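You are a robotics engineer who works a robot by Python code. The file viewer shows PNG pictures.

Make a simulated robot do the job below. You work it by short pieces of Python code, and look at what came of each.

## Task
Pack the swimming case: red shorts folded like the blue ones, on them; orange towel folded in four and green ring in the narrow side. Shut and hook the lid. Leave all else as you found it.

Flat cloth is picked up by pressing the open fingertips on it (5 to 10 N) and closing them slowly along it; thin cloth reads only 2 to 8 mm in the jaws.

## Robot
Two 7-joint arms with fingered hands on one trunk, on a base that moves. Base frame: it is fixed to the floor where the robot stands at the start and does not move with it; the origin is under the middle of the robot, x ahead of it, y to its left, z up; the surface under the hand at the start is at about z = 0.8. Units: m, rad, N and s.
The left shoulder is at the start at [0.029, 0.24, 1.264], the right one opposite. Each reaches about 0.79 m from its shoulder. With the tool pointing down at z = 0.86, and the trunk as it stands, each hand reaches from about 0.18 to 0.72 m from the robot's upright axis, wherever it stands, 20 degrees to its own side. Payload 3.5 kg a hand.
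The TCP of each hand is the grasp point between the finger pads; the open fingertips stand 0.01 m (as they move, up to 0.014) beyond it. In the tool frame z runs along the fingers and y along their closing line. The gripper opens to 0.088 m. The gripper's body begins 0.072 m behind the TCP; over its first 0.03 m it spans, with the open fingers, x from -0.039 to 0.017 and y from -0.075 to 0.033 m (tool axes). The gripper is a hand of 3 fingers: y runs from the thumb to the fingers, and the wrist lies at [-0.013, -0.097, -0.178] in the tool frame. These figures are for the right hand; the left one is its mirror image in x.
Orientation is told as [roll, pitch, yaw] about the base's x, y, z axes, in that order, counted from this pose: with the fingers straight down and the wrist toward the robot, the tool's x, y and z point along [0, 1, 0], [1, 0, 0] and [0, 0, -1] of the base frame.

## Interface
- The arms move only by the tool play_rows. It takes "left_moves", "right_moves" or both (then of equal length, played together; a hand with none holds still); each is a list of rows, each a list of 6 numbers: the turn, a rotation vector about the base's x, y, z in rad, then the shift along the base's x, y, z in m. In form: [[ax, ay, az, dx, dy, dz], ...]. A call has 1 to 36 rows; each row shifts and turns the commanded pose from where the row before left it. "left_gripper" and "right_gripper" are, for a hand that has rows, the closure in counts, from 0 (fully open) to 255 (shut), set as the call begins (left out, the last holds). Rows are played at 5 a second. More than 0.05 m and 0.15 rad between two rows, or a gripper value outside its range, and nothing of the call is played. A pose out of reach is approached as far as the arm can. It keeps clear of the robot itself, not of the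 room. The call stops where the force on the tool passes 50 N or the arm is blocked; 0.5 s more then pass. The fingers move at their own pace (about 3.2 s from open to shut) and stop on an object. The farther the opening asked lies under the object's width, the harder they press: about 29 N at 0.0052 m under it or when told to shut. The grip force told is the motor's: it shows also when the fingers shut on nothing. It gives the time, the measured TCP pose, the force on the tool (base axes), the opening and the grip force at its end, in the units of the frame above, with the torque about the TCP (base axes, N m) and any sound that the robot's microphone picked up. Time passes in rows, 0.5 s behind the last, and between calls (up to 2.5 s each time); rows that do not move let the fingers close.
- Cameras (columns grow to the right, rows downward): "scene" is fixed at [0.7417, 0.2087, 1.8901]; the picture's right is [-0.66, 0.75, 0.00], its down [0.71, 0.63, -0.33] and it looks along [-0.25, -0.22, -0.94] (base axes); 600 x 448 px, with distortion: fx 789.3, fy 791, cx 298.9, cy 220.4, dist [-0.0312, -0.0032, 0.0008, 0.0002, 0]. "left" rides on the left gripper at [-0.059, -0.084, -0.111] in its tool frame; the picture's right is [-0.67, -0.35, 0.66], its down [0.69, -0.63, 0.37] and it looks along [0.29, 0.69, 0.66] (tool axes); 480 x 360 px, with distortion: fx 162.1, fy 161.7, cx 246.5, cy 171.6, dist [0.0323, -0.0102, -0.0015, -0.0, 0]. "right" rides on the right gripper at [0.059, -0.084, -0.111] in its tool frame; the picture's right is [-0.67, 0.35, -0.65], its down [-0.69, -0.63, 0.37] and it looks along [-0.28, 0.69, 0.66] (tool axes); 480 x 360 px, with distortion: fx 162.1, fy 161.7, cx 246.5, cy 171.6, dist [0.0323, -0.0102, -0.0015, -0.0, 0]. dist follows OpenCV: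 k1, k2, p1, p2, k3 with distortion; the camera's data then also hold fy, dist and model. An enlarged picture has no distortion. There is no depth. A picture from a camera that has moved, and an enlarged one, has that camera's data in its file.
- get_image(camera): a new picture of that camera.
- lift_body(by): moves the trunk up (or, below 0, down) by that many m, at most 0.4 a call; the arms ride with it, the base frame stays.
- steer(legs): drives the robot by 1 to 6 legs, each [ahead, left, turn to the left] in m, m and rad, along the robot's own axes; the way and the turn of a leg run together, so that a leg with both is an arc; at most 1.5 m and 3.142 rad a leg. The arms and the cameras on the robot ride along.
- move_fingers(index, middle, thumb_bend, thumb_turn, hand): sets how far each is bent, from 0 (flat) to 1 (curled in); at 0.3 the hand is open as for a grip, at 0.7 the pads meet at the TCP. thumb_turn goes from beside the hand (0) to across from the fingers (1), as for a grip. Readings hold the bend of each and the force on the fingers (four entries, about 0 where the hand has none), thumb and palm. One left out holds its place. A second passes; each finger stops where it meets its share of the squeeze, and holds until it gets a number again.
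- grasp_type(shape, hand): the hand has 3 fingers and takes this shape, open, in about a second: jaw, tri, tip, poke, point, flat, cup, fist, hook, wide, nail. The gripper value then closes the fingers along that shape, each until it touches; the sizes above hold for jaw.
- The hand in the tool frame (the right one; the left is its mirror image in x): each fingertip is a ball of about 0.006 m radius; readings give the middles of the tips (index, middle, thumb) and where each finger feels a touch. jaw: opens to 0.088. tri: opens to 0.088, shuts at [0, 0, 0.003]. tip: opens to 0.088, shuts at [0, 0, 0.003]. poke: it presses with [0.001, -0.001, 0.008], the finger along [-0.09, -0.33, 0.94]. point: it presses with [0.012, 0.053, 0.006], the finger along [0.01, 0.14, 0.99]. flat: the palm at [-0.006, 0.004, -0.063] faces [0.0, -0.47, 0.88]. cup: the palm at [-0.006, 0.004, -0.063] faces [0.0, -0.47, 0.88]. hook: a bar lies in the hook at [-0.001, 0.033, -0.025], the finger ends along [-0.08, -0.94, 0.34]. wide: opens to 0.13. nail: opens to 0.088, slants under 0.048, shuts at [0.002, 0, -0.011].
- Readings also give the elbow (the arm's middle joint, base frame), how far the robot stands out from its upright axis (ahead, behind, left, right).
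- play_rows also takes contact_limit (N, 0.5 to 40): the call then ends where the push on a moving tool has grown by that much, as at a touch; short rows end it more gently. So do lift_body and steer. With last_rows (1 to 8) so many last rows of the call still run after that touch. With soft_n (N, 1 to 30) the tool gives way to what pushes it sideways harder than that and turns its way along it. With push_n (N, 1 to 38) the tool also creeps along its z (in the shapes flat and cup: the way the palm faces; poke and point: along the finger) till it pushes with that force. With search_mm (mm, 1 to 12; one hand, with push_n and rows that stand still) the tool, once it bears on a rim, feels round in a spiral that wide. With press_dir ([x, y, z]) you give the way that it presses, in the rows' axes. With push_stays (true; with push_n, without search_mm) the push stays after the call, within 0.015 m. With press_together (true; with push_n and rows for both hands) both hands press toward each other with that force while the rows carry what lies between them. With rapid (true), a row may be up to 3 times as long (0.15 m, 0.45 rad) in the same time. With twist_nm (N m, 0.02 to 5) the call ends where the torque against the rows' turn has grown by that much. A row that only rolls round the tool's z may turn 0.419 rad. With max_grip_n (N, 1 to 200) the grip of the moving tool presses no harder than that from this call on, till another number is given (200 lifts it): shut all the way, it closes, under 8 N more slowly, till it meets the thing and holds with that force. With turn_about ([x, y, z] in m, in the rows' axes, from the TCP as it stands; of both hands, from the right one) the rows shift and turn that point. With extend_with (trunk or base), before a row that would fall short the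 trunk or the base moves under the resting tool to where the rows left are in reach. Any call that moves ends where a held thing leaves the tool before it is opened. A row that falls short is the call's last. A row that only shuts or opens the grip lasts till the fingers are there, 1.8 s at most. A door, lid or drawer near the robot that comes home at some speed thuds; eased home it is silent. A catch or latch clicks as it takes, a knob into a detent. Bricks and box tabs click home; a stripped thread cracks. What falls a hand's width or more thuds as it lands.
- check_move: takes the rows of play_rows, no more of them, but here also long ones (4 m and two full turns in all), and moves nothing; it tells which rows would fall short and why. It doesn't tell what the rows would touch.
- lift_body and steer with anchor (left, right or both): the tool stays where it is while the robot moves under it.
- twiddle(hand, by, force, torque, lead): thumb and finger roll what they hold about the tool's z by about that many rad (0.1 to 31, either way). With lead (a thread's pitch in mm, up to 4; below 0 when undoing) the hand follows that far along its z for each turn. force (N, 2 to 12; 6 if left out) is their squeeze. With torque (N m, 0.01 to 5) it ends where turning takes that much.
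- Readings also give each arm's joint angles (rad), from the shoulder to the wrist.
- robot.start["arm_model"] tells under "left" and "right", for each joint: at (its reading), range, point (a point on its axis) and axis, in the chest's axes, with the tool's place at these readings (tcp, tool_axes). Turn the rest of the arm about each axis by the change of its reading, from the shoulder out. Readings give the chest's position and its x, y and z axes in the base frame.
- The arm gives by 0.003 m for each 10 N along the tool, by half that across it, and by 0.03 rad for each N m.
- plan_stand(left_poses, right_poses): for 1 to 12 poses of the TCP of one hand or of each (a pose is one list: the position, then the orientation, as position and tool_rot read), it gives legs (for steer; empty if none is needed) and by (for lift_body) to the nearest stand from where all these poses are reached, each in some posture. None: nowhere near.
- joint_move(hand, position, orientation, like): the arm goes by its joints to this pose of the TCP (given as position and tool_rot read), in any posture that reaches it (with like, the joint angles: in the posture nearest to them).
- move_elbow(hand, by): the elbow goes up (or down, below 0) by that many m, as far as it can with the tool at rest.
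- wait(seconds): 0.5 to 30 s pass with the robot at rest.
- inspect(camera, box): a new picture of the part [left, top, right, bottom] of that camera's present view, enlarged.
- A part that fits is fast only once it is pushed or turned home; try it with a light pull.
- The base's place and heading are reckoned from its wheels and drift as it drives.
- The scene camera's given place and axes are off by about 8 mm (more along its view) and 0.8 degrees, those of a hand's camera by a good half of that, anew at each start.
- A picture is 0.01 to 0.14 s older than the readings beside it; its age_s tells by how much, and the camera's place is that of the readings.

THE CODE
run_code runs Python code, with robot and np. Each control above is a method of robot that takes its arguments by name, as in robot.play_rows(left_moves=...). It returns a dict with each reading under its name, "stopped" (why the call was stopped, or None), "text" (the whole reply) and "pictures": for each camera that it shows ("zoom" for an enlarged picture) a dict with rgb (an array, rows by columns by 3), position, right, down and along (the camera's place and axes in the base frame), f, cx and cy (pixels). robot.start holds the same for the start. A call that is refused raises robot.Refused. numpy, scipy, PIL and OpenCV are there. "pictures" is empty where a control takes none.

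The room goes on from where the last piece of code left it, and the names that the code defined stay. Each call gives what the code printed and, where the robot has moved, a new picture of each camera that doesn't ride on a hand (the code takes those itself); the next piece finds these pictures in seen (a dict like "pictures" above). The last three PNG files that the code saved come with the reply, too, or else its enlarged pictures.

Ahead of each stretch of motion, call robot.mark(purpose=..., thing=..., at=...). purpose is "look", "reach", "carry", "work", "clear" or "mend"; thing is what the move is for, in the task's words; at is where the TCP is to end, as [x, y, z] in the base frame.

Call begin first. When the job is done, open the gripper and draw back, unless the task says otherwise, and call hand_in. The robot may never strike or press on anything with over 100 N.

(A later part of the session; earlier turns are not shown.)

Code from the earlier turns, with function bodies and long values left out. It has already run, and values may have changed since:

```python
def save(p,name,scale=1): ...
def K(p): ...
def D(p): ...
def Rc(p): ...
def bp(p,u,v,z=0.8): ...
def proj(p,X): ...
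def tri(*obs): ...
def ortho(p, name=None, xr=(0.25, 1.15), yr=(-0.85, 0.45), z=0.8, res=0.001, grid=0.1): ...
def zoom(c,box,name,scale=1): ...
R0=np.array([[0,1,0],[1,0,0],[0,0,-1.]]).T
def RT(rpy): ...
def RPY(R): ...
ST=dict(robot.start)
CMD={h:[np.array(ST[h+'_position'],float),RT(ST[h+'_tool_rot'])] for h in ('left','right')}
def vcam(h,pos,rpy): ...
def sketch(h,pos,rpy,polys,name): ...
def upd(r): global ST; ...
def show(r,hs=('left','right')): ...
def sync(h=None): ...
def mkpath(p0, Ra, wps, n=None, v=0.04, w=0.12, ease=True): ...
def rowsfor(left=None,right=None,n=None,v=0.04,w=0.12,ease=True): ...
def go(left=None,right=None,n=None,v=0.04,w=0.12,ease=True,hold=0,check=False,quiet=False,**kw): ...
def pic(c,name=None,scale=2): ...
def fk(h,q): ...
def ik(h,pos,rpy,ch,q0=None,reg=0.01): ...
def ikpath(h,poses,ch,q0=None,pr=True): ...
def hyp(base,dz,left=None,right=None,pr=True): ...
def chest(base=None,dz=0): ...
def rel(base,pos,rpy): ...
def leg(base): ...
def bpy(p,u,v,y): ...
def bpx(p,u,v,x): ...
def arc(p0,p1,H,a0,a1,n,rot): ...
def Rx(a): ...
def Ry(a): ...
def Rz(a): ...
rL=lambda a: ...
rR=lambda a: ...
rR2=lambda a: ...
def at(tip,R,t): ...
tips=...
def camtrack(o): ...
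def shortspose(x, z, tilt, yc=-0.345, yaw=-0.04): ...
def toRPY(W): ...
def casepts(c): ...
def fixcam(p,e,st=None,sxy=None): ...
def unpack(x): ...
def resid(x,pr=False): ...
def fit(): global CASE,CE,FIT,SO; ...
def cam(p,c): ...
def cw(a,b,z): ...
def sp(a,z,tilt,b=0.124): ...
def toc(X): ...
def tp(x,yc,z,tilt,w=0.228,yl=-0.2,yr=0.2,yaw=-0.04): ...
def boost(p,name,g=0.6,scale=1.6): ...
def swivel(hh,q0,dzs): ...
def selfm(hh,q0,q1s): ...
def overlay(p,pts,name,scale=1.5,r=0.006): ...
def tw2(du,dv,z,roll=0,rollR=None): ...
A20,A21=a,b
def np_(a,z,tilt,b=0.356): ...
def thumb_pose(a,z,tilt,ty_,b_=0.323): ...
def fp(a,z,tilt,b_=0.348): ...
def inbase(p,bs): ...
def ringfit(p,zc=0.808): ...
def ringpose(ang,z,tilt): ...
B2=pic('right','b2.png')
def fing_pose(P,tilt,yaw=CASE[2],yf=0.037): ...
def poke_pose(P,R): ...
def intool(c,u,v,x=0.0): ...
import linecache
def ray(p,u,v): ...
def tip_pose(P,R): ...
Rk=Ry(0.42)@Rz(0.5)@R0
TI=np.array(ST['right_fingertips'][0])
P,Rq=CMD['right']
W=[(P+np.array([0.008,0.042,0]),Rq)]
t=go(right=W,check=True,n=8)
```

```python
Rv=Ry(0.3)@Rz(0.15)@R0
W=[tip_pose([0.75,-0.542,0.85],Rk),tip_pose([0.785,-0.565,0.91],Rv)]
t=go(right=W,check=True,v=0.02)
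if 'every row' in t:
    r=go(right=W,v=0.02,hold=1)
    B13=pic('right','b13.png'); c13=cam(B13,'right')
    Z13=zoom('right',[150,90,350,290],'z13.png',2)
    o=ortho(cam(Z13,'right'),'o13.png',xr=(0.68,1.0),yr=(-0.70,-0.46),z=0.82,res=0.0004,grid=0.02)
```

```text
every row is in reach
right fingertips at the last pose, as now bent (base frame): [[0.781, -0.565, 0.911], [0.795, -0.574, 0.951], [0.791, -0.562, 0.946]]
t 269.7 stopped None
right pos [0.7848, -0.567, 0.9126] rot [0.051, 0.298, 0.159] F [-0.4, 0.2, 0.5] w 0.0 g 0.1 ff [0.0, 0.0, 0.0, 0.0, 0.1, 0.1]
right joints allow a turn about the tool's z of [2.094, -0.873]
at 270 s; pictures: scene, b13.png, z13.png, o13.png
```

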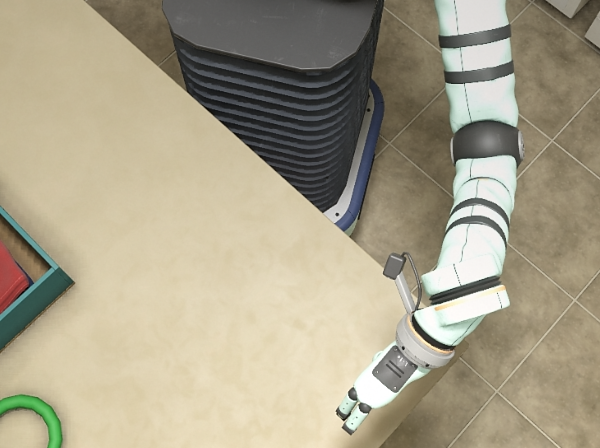

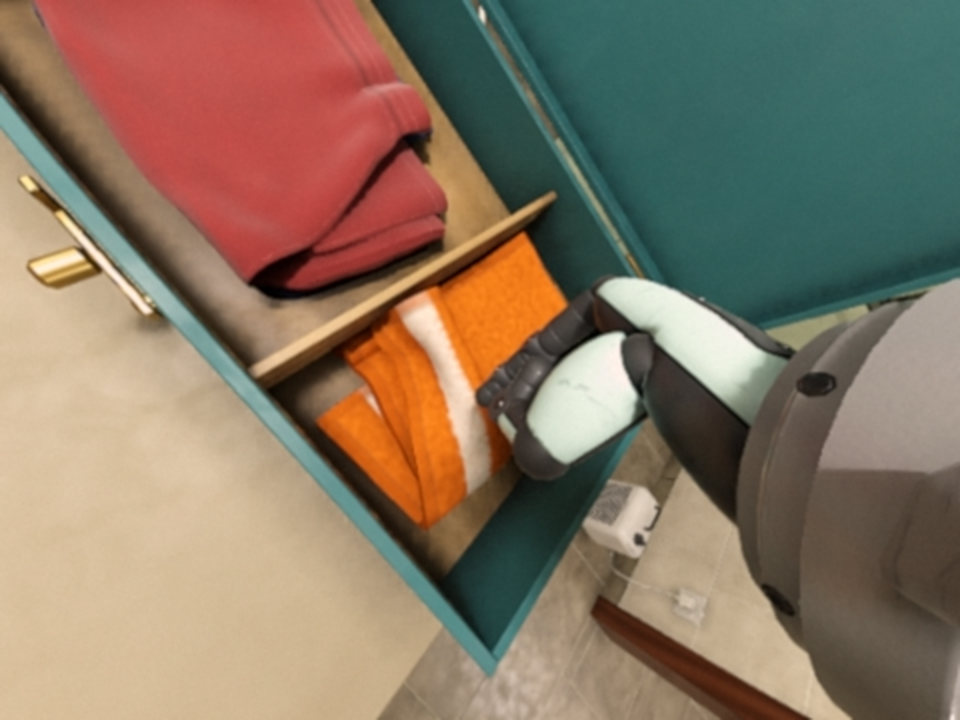

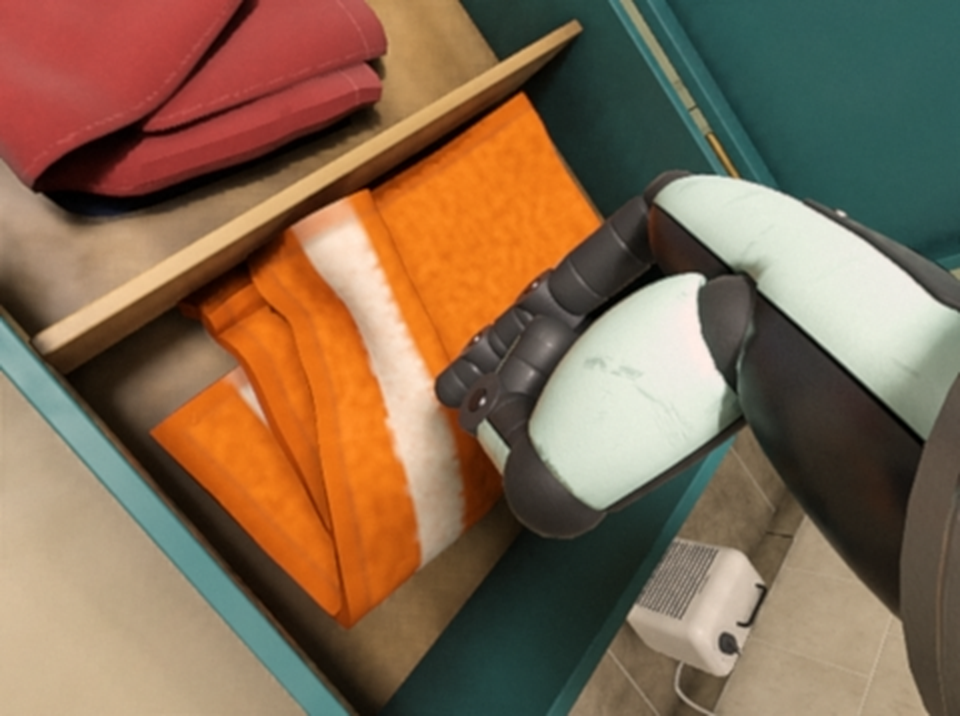

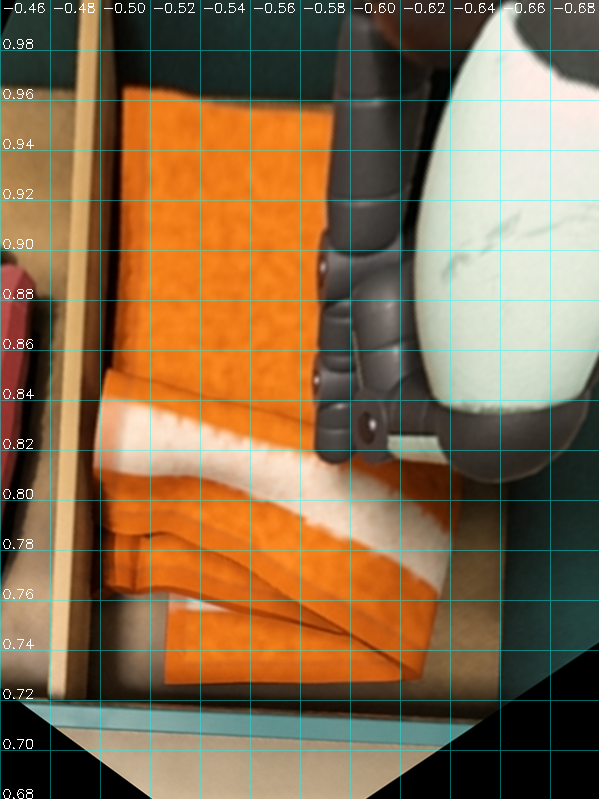

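```python
r=upd(robot.grasp_type(shape='jaw',hand='right'))
Rs=Rz(0.1)@R0
Pm=np.array([0.8325,-0.535,0.0])
robot.mark(purpose='mend',thing='orange towel',at=[0.812,-0.538,0.825])
W=[(Pm+[0,-0.005,0.885],Rs),(Pm+[0,0,0.853],Rs)]
t=go(right=W+[(Pm+[0,0,0.82],Rs),(Pm+[-0.02,0,0.82],Rs)],check=True,v=0.02)
if 'every row' in t:
    r=go(right=W,n=7,right_gripper=118)
    print(tips('right'))
    B14=pic('right','b14.png')
    Z14=zoom('right',[150,130,330,290],'z14.png',2)
```

```text
every row is in reach
right fingertips at the last pose, as now bent (base frame): [[0.86, -0.525, 0.817], [0.861, -0.539, 0.815], [0.763, -0.54, 0.817]]
t 272.5 stopped None
right pos [0.8322, -0.5348, 0.8518] rot [0.005, 0.002, 0.098] F [-0.3, 0.4, 1.2] w 0.0466 g 0.0 ff [0.0, 0.0, 0.0, 0.0, 0.0, 0.0]
right joints allow a turn about the tool's z of [2.094, -0.175]
[[ 0.8612 -0.5271  0.8487]
 [ 0.862  -0.5411  0.8482]
 [ 0.8016 -0.5368  0.8499]]
at 273 s; pictures: scene, b14.png, z14.png
```

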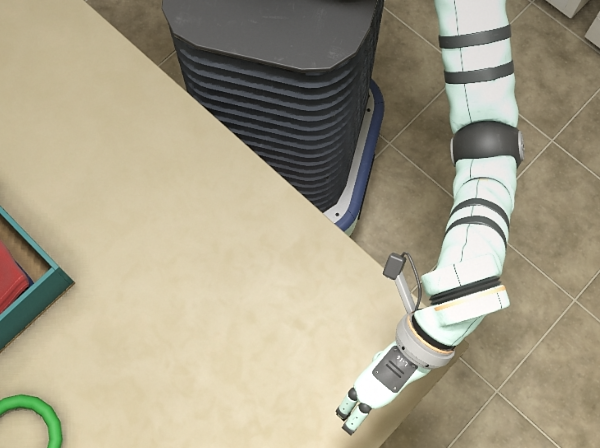

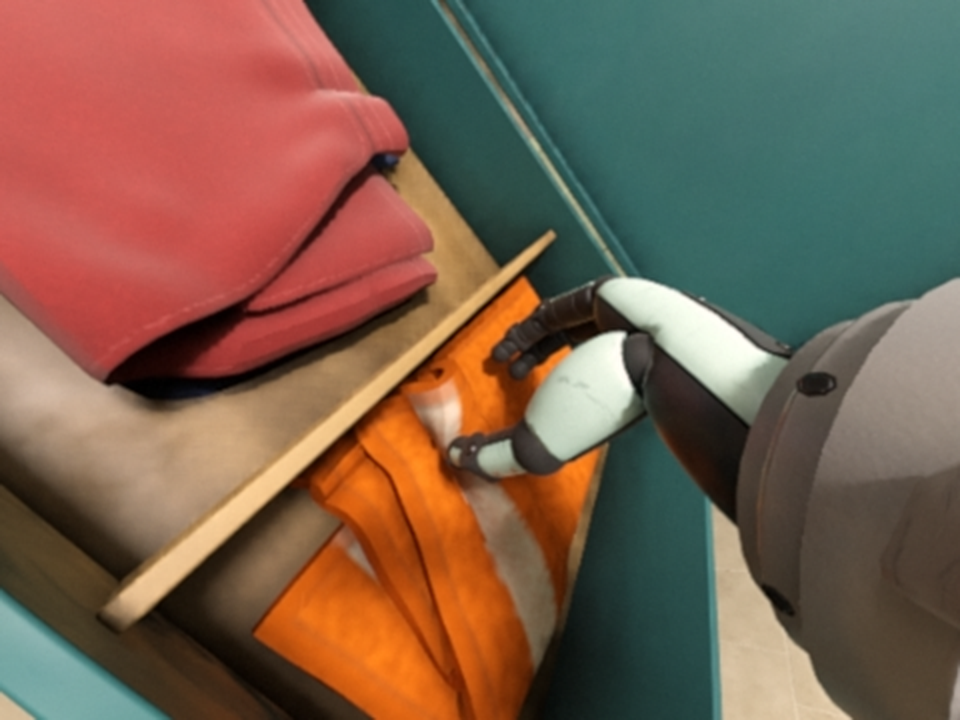

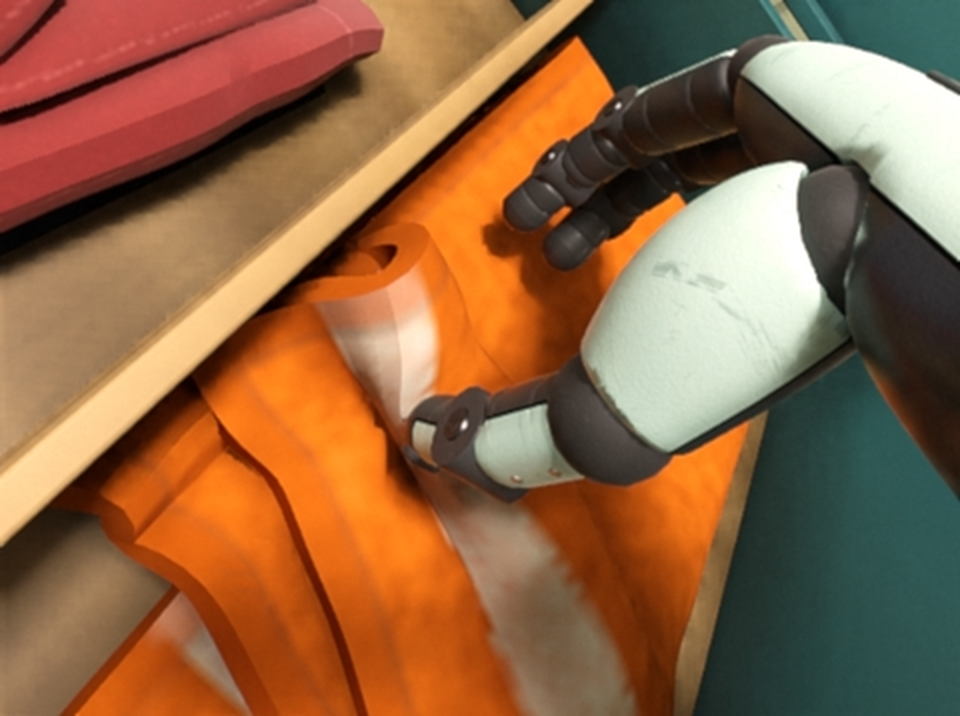

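```python
r=go(right=[(Pm+[-0.002,0,0.822],Rs)],n=7,ease=False,contact_limit=5,right_gripper=116)
print(tips('right'),ST['right_bend'])
B15=pic('right','b15.png')
Z15=zoom('right',[150,130,330,290],'z15.png',2)
```

```text
t 274.4 stopped stopped in row 7 (right hand): the force on the tool changed by as much as was asked; the commanded pose now lies on the row's line, as far along as the tool got
right pos [0.8301, -0.5345, 0.8323] rot [0.004, 0.002, 0.098] F [0.2, -0.3, 5.1] w 0.049 g 0.0 ff [0.1, 0.0, 0.0, 0.0, 0.0, 0.0]
right joints allow a turn about the tool's z of [2.094, -0.349]
stopped in row 7 (right hand) the force on the tool changed by as much as was asked; the commanded pose now lies on the row's line, as far along as the tool got
[[ 0.8595 -0.527   0.8287]
 [ 0.8603 -0.5407  0.8284]
 [ 0.7979 -0.5376  0.8296]] [0.48, 0.48, 0.47, 1.0]
at 274 s; pictures: scene, b15.png, z15.png
```

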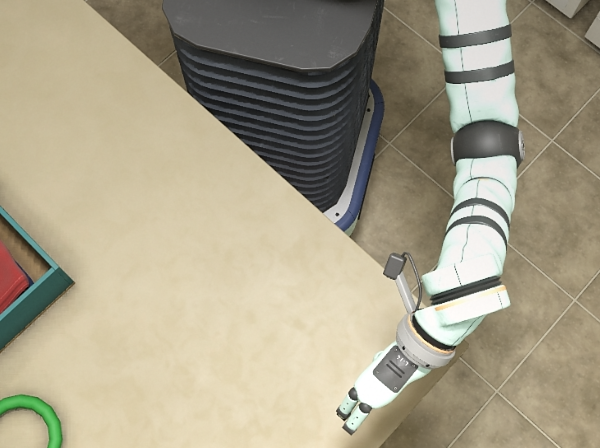

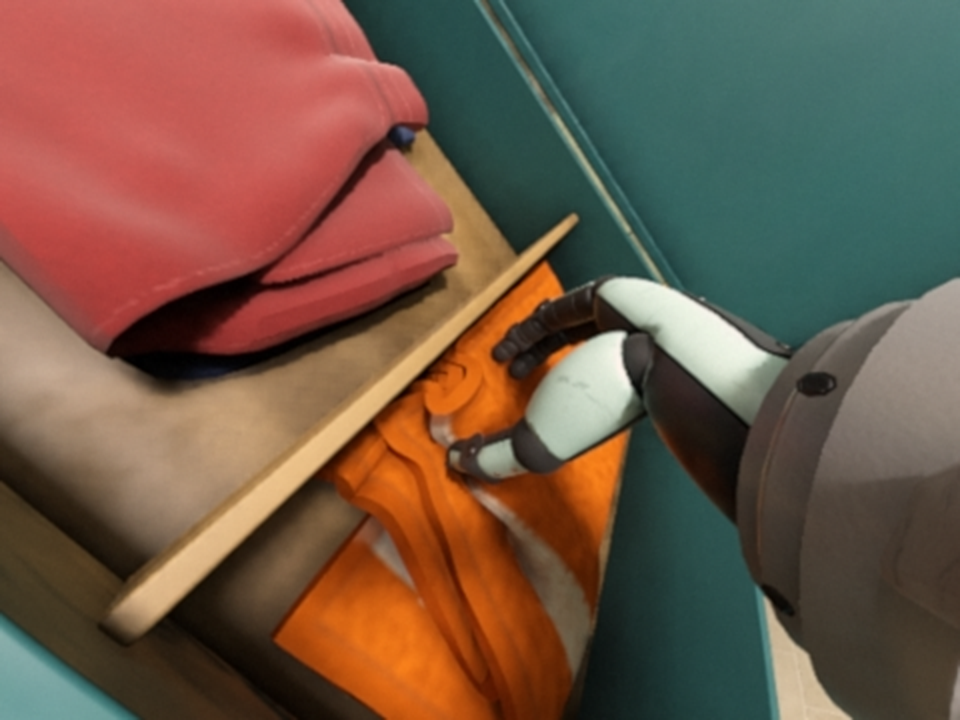

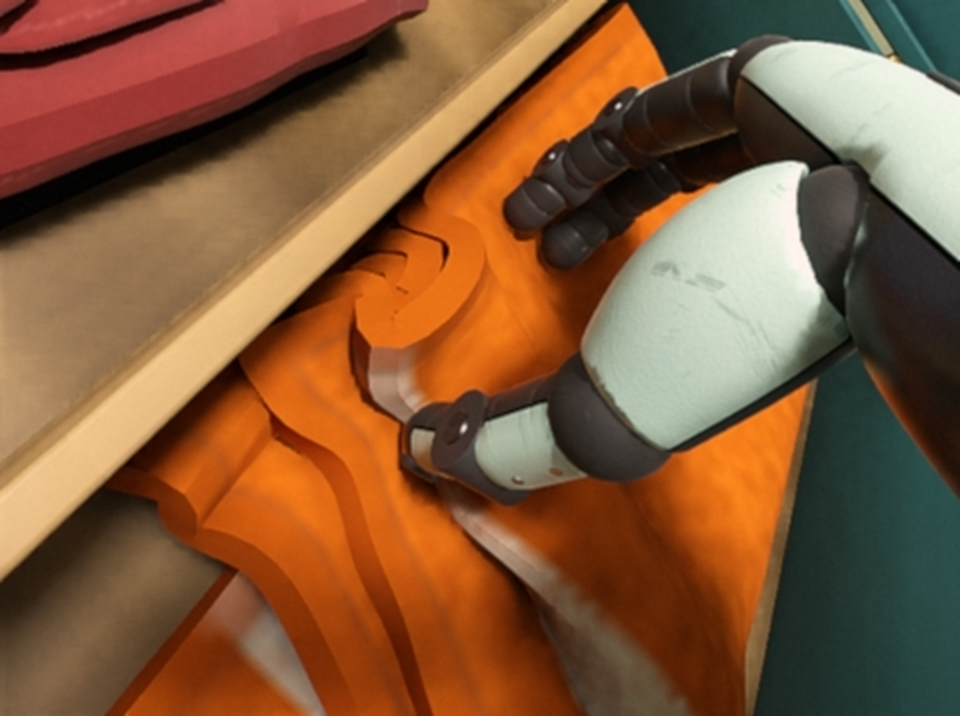

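```python
P,Rq=CMD['right']
r=go(right=[(P+np.array([-0.019,-0.003,-0.001]),Rq)],n=7,ease=False,right_gripper=0,push_n=4,press_dir=[0,0,-1])
print(tips('right'),ST['right_bend'])
B16=pic('right','b16.png')
Z16=zoom('right',[130,130,330,320],'z16.png',2)
```

```text
t 276.3 stopped None
right pos [0.8126, -0.537, 0.8299] rot [0.005, -0.002, 0.098] F [1.1, 0.2, 2.5] w 0.0792 g 0.0 ff [0.0, 0.0, 0.0, 0.0, 0.0, 0.0]
right joints allow a turn about the tool's z of [1.92, -0.524]
[[ 0.8598 -0.5278  0.8275]
 [ 0.8631 -0.5414  0.8268]
 [ 0.7618 -0.5419  0.8287]] [0.33, 0.3, 0.35, 0.97]
at 277 s; pictures: scene, b16.png, z16.png
```

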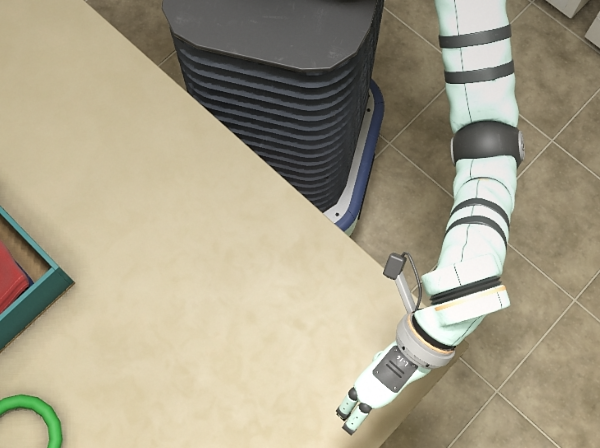

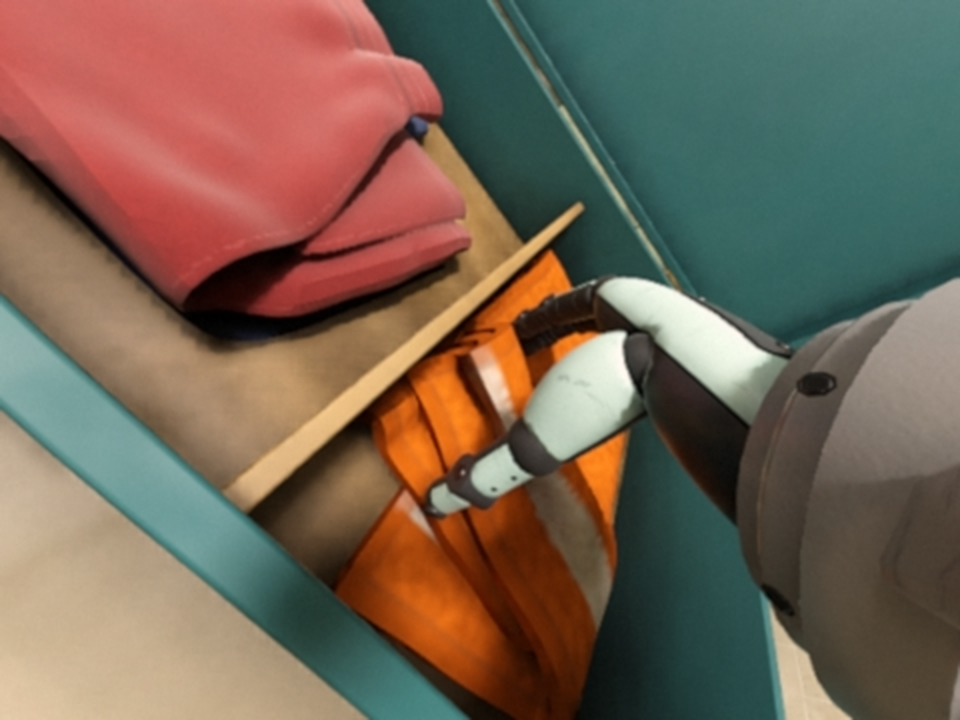

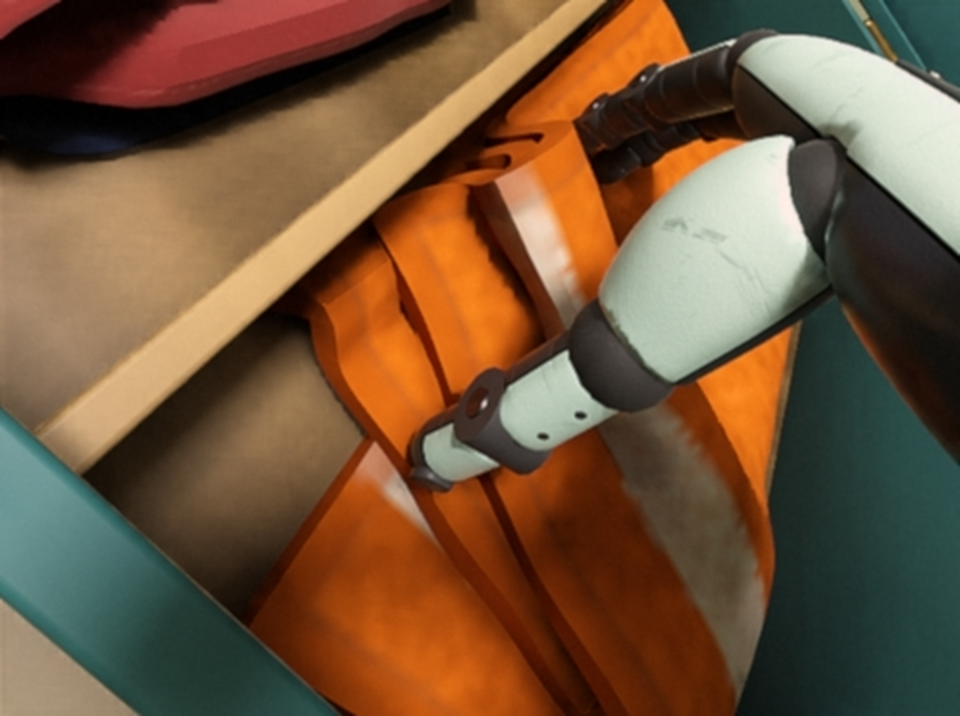

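```python
P,Rq=CMD['right']
Rs2=Rz(0.1)@Ry(-0.05)@R0
r=go(right=[(P+np.array([0,0,0.025]),Rq),(np.array([0.826,-0.545,0.875]),Rs2)],n=5)
print(tips('right'))
B17=pic('right','b17.png')
Z17=zoom('right',[130,130,330,320],'z17.png',2)
o=ortho(cam(Z17,'right'),'o17.png',xr=(0.68,1.0),yr=(-0.70,-0.46),z=0.825,res=0.0004,grid=0.02)
```

```text
t 280.2 stopped None
right pos [0.8253, -0.5459, 0.8739] rot [-0.002, -0.04, 0.098] F [-1.7, 0.2, 1.8] w 0.0808 g 0.0 ff [0.1, 0.0, 0.0, 0.0, 0.0, 0.0]
right joints allow a turn about the tool's z of [1.571, -0.175]
[[ 0.871  -0.5358  0.872 ]
 [ 0.8759 -0.5503  0.8727]
 [ 0.7746 -0.5508  0.8708]]
at 281 s; pictures: scene, b17.png, z17.png, o17.png
```

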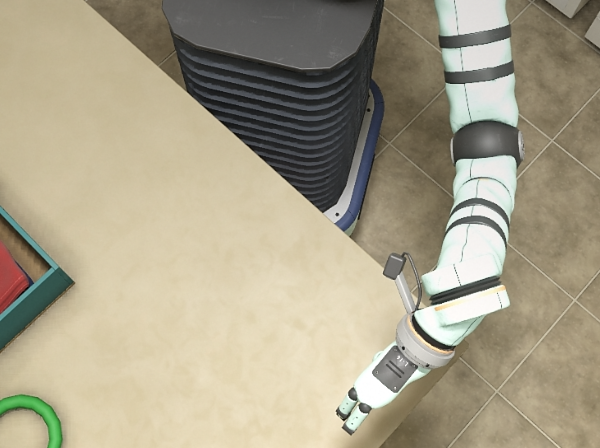

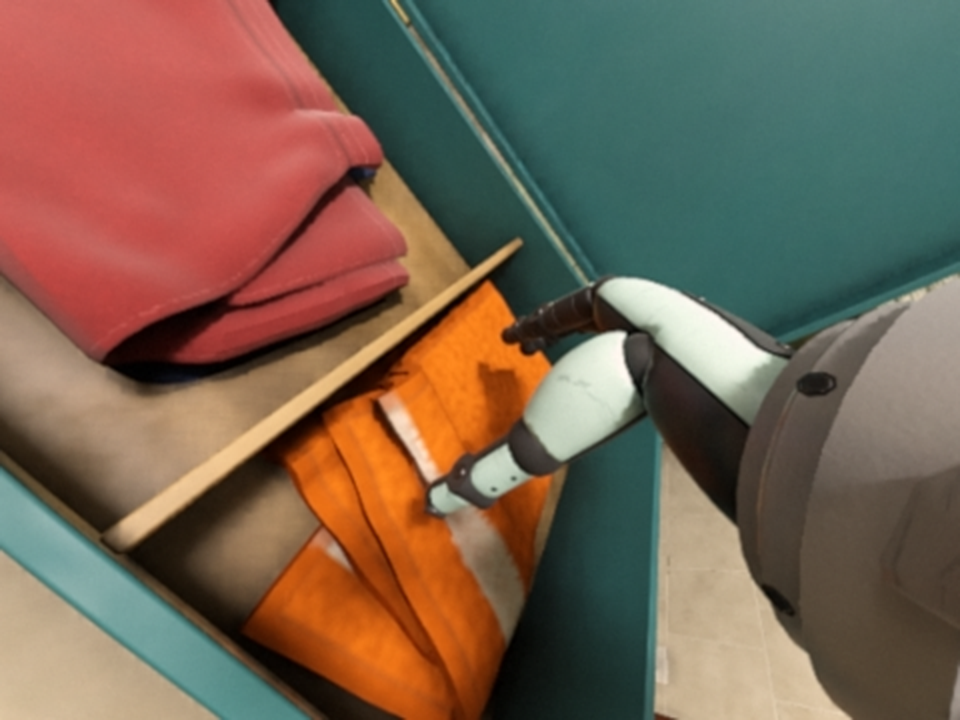

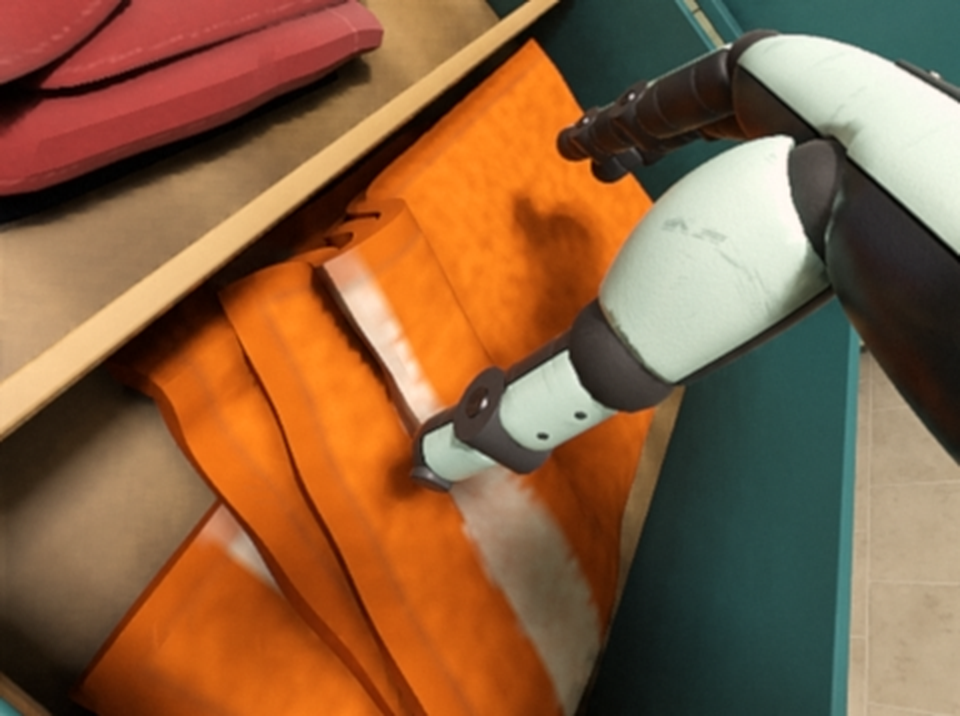

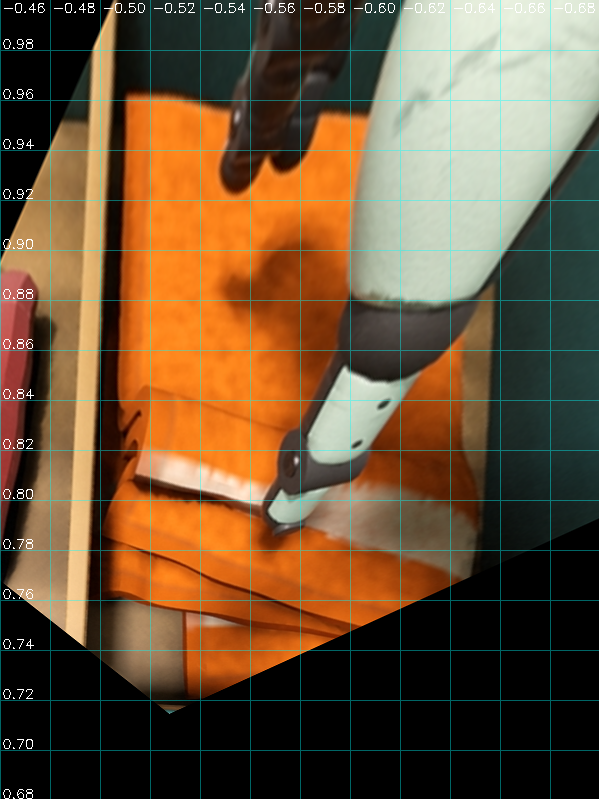

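```python
ca=cam(Z16,'right');cb=cam(Z17,'right')
for nm,p4,p5 in (('l1corner',(374,216),(218,293)),('ridgeNear',(493,180),(322,263)),('ridgeFar',(572,123),(403,200)),('l4',(368,437),(220,503))):
    print(nm,tri((ca,p4[0]/2,p4[1]/2),(cb,p5[0]/2,p5[1]/2)))
# edge heights by matching the edge curves in both views
ea=np.array([(374,216),(388,250),(410,300),(432,350),(447,395),(482,478),(510,545),(545,610),(600,710)])/2
eb=np.array([(218,293),(238,340),(262,390),(285,440),(305,495),(335,555),(362,620),(400,690)])/2
for q in eb:
    best=None
    for z in np.arange(0.81,0.85,0.001):
        X=bp(cb,*q,z); uv=proj(ca,X)[0]
        seg=np.concatenate([np.linspace(ea[i],ea[i+1],40) for i in range(len(ea)-1)])
        d=np.min(np.linalg.norm(seg-uv,axis=1))
        if best is None or d<best[0]: best=(d,X)
    print(np.round(best[1],4),round(best[0],2))
```

```text
l1corner (array([ 0.7805, -0.4996,  0.8401]), [0.0008, 0.0008])
ridgeNear (array([ 0.7919, -0.5087,  0.8598]), [0.001, 0.001])
ridgeFar (array([ 0.8141, -0.5119,  0.8659]), [0.0002, 0.0002])
l4 (array([ 0.7586, -0.535 ,  0.8143]), [0.0022, 0.0022])
[ 0.7803 -0.5003  0.84  ] 0.23
[ 0.7764 -0.5107  0.839 ] 0.27
[ 0.7729 -0.5224  0.837 ] 0.23
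[ 0.7705 -0.5352  0.831 ] 0.15
[ 0.7644 -0.546   0.833 ] 0.52
[ 0.7611 -0.5625  0.827 ] 0.08
[ 0.7542 -0.5745  0.831 ] 0.19
[ 0.749  -0.5912  0.831 ] 0.33
at 281 s; pictures: none, as the robot has not moved
```

```python
Rs3=Rz(0.0)@Ry(-0.05)@R0
Pm=np.array([0.8135,-0.528,0.0])
r=go(right=[(Pm+[-0.002,-0.002,0.868],Rs3),(Pm+[-0.002,0,0.852],Rs3)],n=7,right_gripper=118)
r=go(right=[(Pm+[0,0,0.818],Rs3)],n=8,ease=False,contact_limit=7,right_gripper=116)
print(tips('right'),ST['right_bend'])
B18=pic('right','b18.png')
Z18=zoom('right',[130,130,330,320],'z18.png',2)
```

```text
t 284.7 stopped None
right pos [0.8108, -0.5281, 0.8509] rot [-0.003, -0.047, -0.002] F [0.8, 0.5, 0.6] w 0.0462 g 0.1 ff [0.0, 0.0, 0.0, 0.0, 0.1, 0.0]
right joints allow a turn about the tool's z of [1.571, -0.698]
t 286.8 stopped stopped in row 8 (right hand): the force on the tool changed by as much as was asked; the commanded pose now lies on the row's line, as far along as the tool got
right pos [0.8122, -0.5282, 0.827] rot [-0.004, -0.052, -0.003] F [-1.1, -0.6, 5.1] w 0.0474 g 0.1 ff [0.0, 0.1, 0.1, 0.0, 0.1, 0.0]
right joints allow a turn about the tool's z of [1.745, -2.618]
stopped in row 8 (right hand) the force on the tool changed by as much as was asked; the commanded pose now lies on the row's line, as far along as the tool got
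[[ 0.8418 -0.5232  0.8255]
 [ 0.8422 -0.5368  0.8256]
 [ 0.7814 -0.528   0.8231]] [0.48, 0.49, 0.49, 1.0]
at 287 s; pictures: scene, b18.png, z18.png
```

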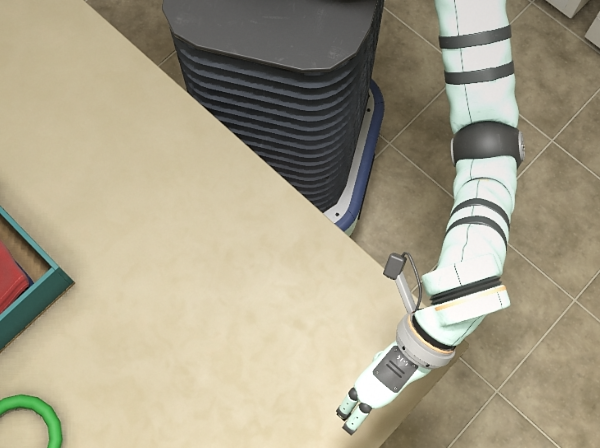

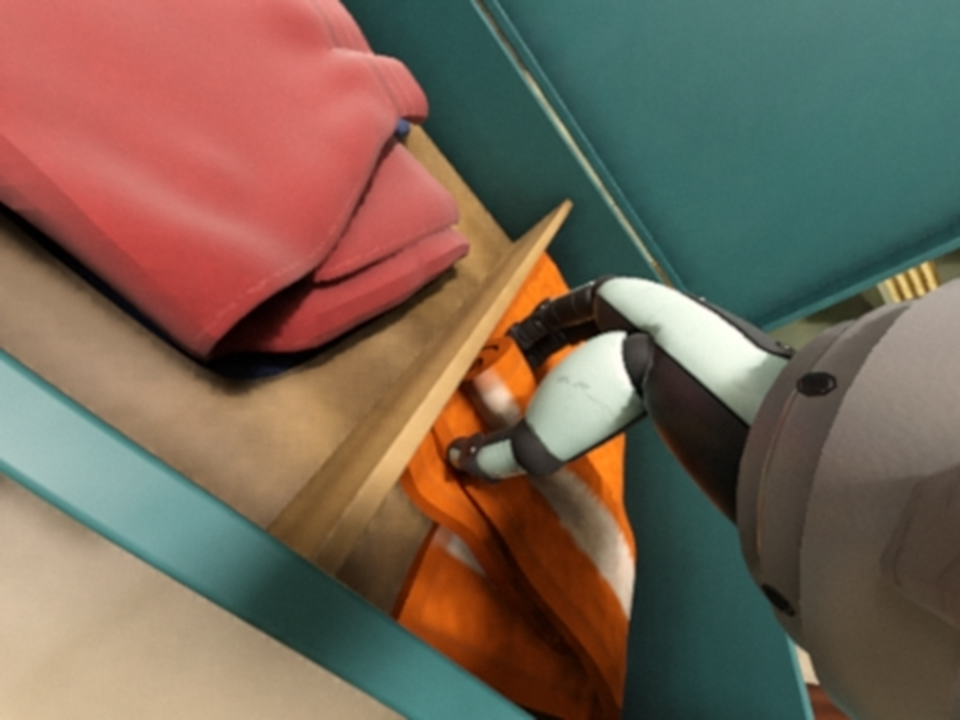

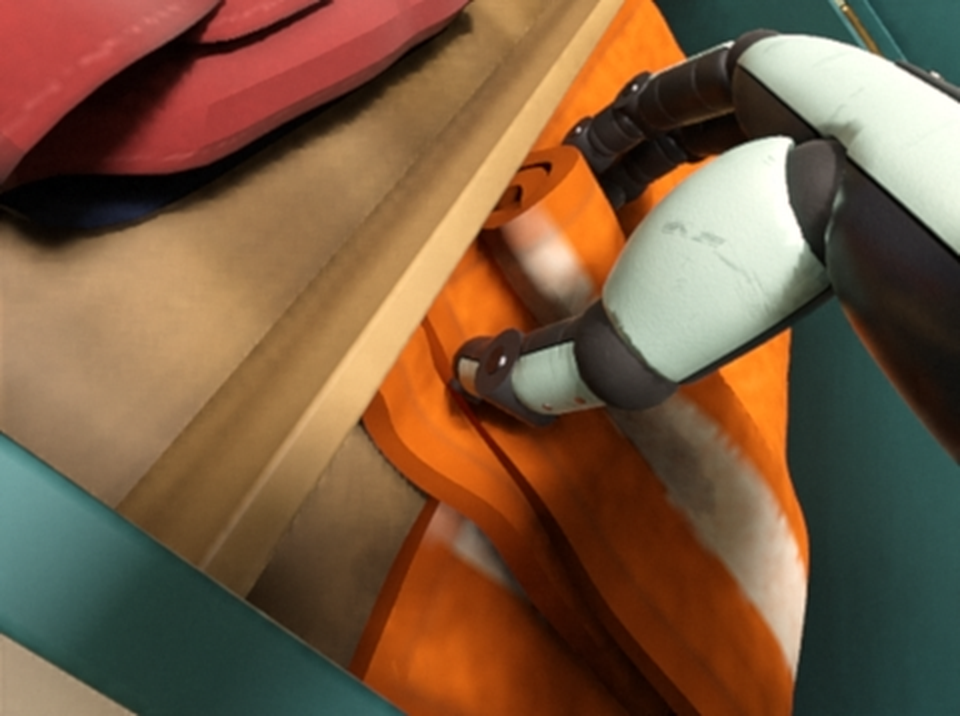

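```python
P,Rq=CMD['right']
Rs4=Rz(0.0)@Ry(-0.11)@R0
r=go(right=[(P+np.array([0.001,0,-0.003]),Rs4)],n=2,ease=False,push_n=7,press_dir=[0,0,-1])
print(tips('right'),ST['right_bend'])
P,Rq=CMD['right']
r=go(right=[(P+np.array([-0.016,-0.002,0.0]),Rs4)],n=6,ease=False,right_gripper=20,push_n=7,press_dir=[0,0,-1])
print(tips('right'),ST['right_bend'])
B19=pic('right','b19.png')
Z19=zoom('right',[130,130,330,320],'z19.png',2)
```

```text
t 287.7 stopped None
right pos [0.8123, -0.5278, 0.8259] rot [-0.002, -0.105, 0.005] F [-1.2, 0.2, 8.9] w 0.0514 g 9.7 ff [0.1, 0.1, 0.0, 0.0, 0.0, 0.0]
right joints allow a turn about the tool's z of [1.396, -5.934]
[[ 0.8423 -0.5222  0.8254]
 [ 0.8432 -0.537   0.8262]
 [ 0.7822 -0.5277  0.82  ]] [0.48, 0.49, 0.44, 1.0]
t 289.4 stopped None
right pos [0.7971, -0.5294, 0.8248] rot [0.003, -0.115, -0.004] F [1.5, 0.2, 6.2] w 0.0771 g 20.6 ff [0.0, 0.0, 0.0, 0.1, 0.0, 0.0]
right joints allow a turn about the tool's z of [1.047, -5.76]
[[ 0.8286 -0.5244  0.8223]
 [ 0.8382 -0.5382  0.8255]
 [ 0.7708 -0.5292  0.8162]] [0.44, 0.38, 0.35, 0.99]
at 290 s; pictures: scene, b19.png, z19.png
```

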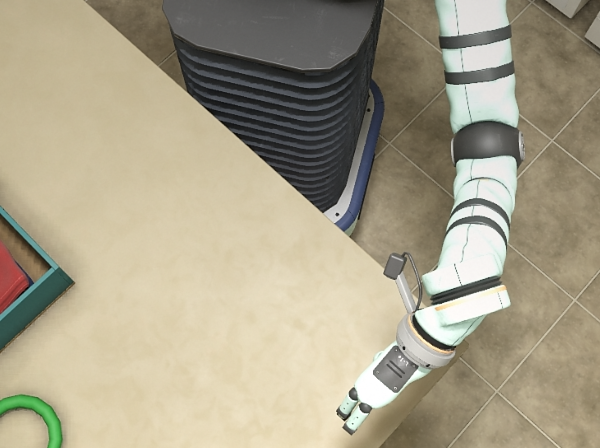

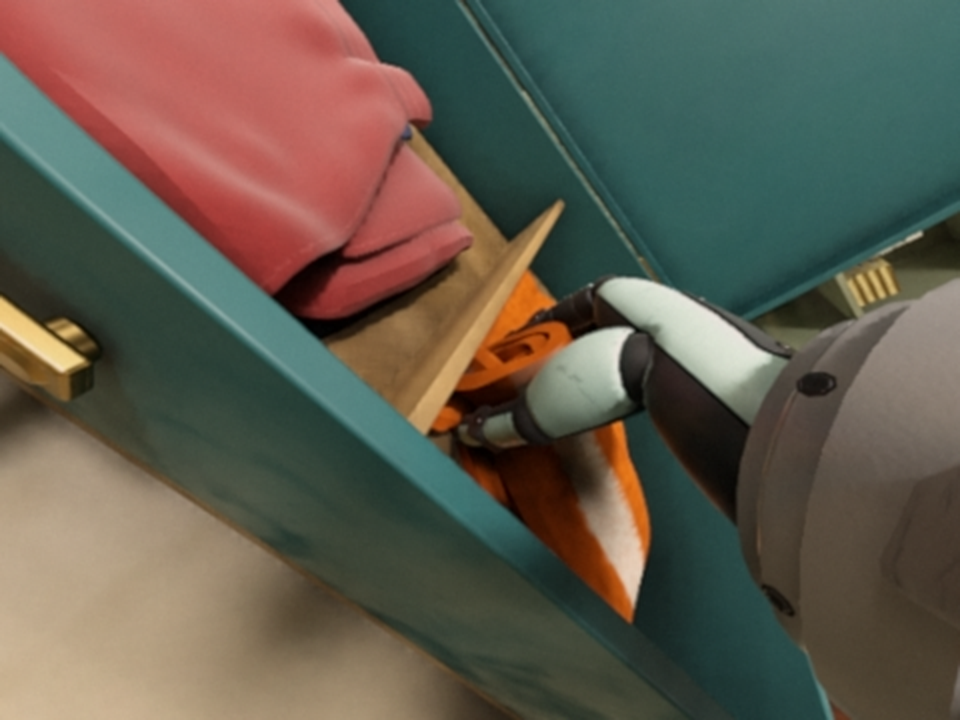

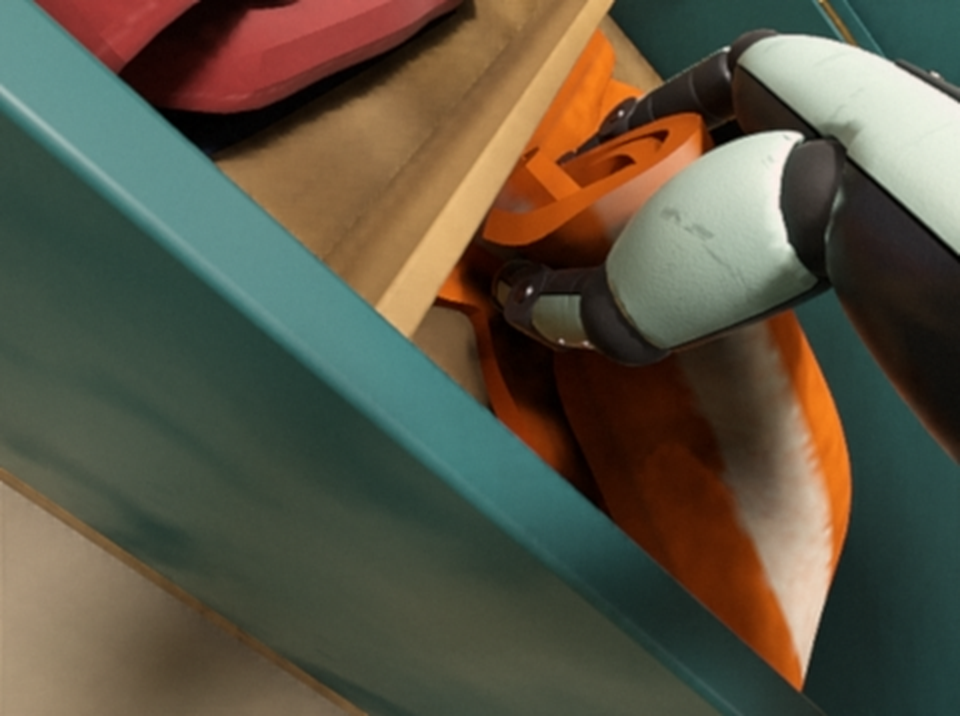

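```python
P,Rq=CMD['right']
W=[(P+np.array([0.004,0,0.02]),Rs3),(P+np.array([0.012,-0.006,0.06]),Rs3),(np.array([0.835,-0.585,0.925]),Rz(-0.1)@Ry(0.15)@R0)]
t=go(right=W,check=True,v=0.02)
if 'every row' in t:
    r=go(right=W,v=0.02,hold=1,right_gripper=40)
    B20=pic('right','b20.png')
    Z20=zoom('right',[110,130,330,320],'z20.png',2)
    o=ortho(cam(Z20,'right'),'o20.png',xr=(0.68,1.0),yr=(-0.70,-0.46),z=0.825,res=0.0004,grid=0.02)
```

```text
every row is in reach
right fingertips at the last pose, as now bent (base frame): [[0.846, -0.583, 0.917], [0.85, -0.597, 0.916], [0.822, -0.584, 0.922]]
t 292.4 stopped None
right pos [0.8348, -0.586, 0.9216] rot [-0.002, 0.155, -0.099] F [0.1, 0.5, 0.5] w 0.0747 g 0.1 ff [0.0, 0.1, 0.0, 0.0, 0.0, 0.0]
right joints allow a turn about the tool's z of [1.92, -1.745]
at 292 s; pictures: scene, b20.png, z20.png, o20.png
```

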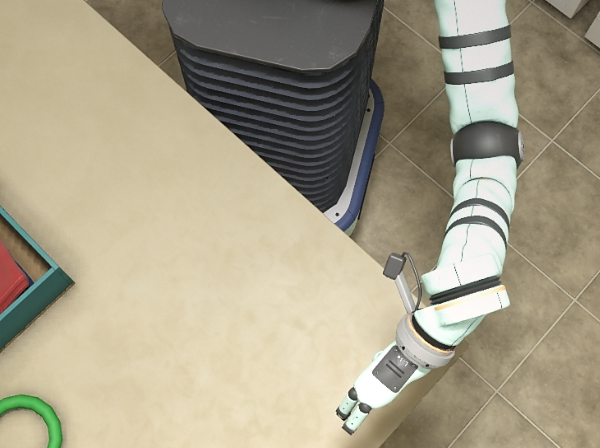

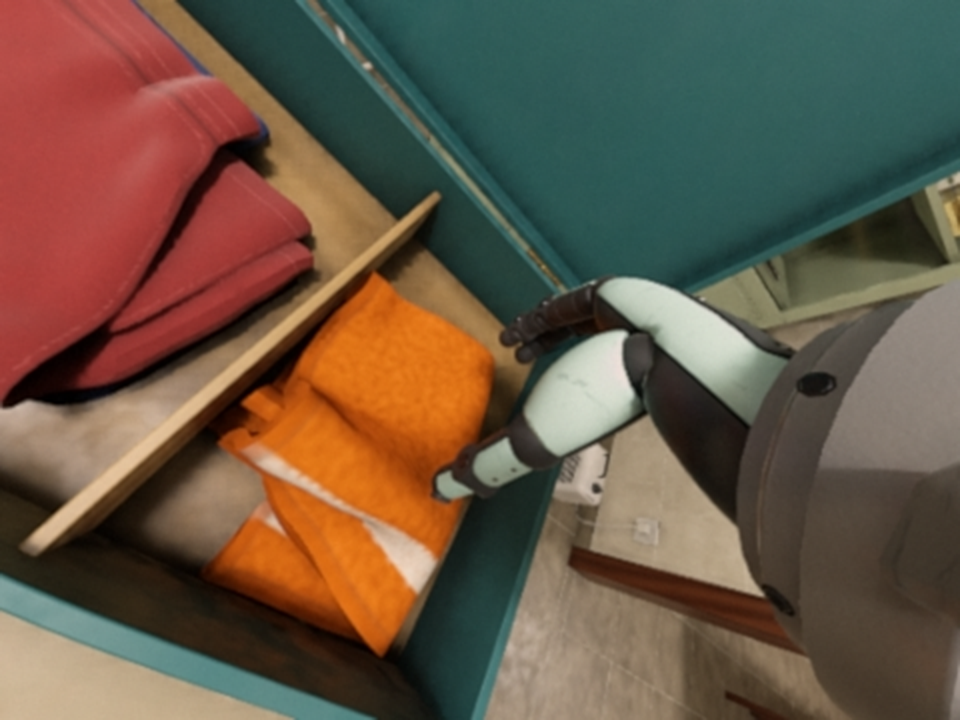

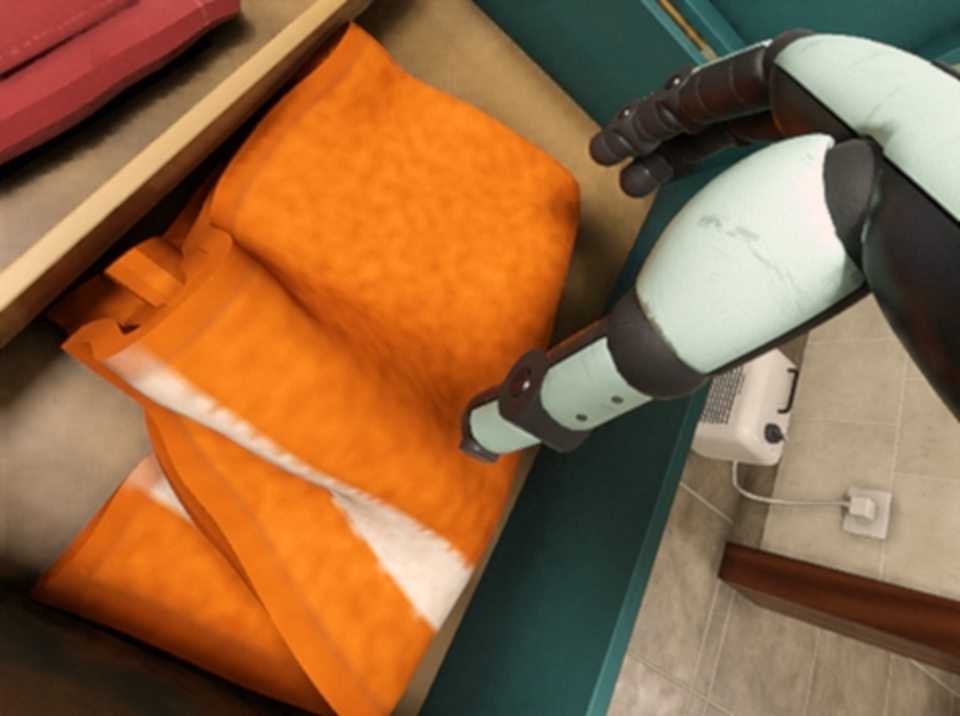

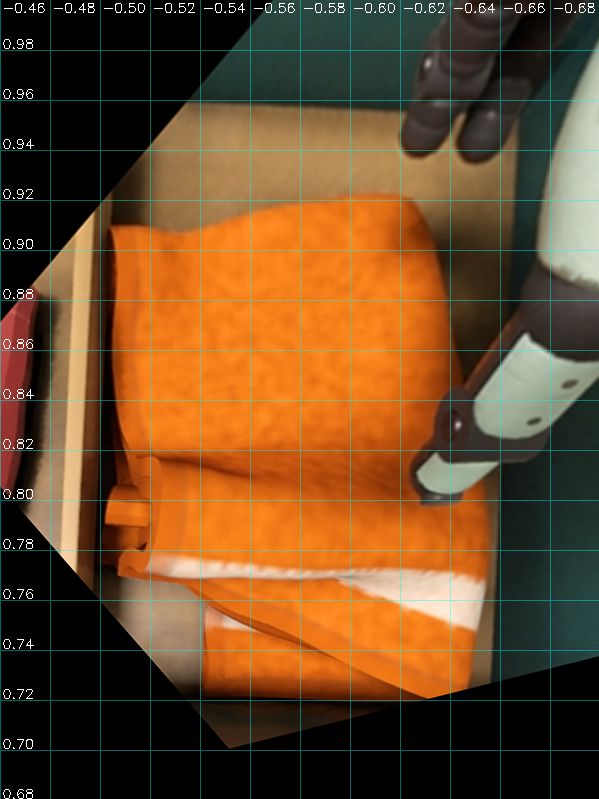

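```python
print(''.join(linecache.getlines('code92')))
save(Z19,'a.png',1); save(B2,'b.png',2)
for k in ('A20','A21'): print(k, globals()[k]['position'])
save(A21,'c.png',2)
```

```text
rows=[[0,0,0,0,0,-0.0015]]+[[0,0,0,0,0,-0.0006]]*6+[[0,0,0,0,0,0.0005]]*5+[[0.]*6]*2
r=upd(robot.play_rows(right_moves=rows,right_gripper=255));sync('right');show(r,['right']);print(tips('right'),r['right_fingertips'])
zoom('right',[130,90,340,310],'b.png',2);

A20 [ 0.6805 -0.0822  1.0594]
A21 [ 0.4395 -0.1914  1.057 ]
at 292 s; pictures: a.png, b.png, c.png
```

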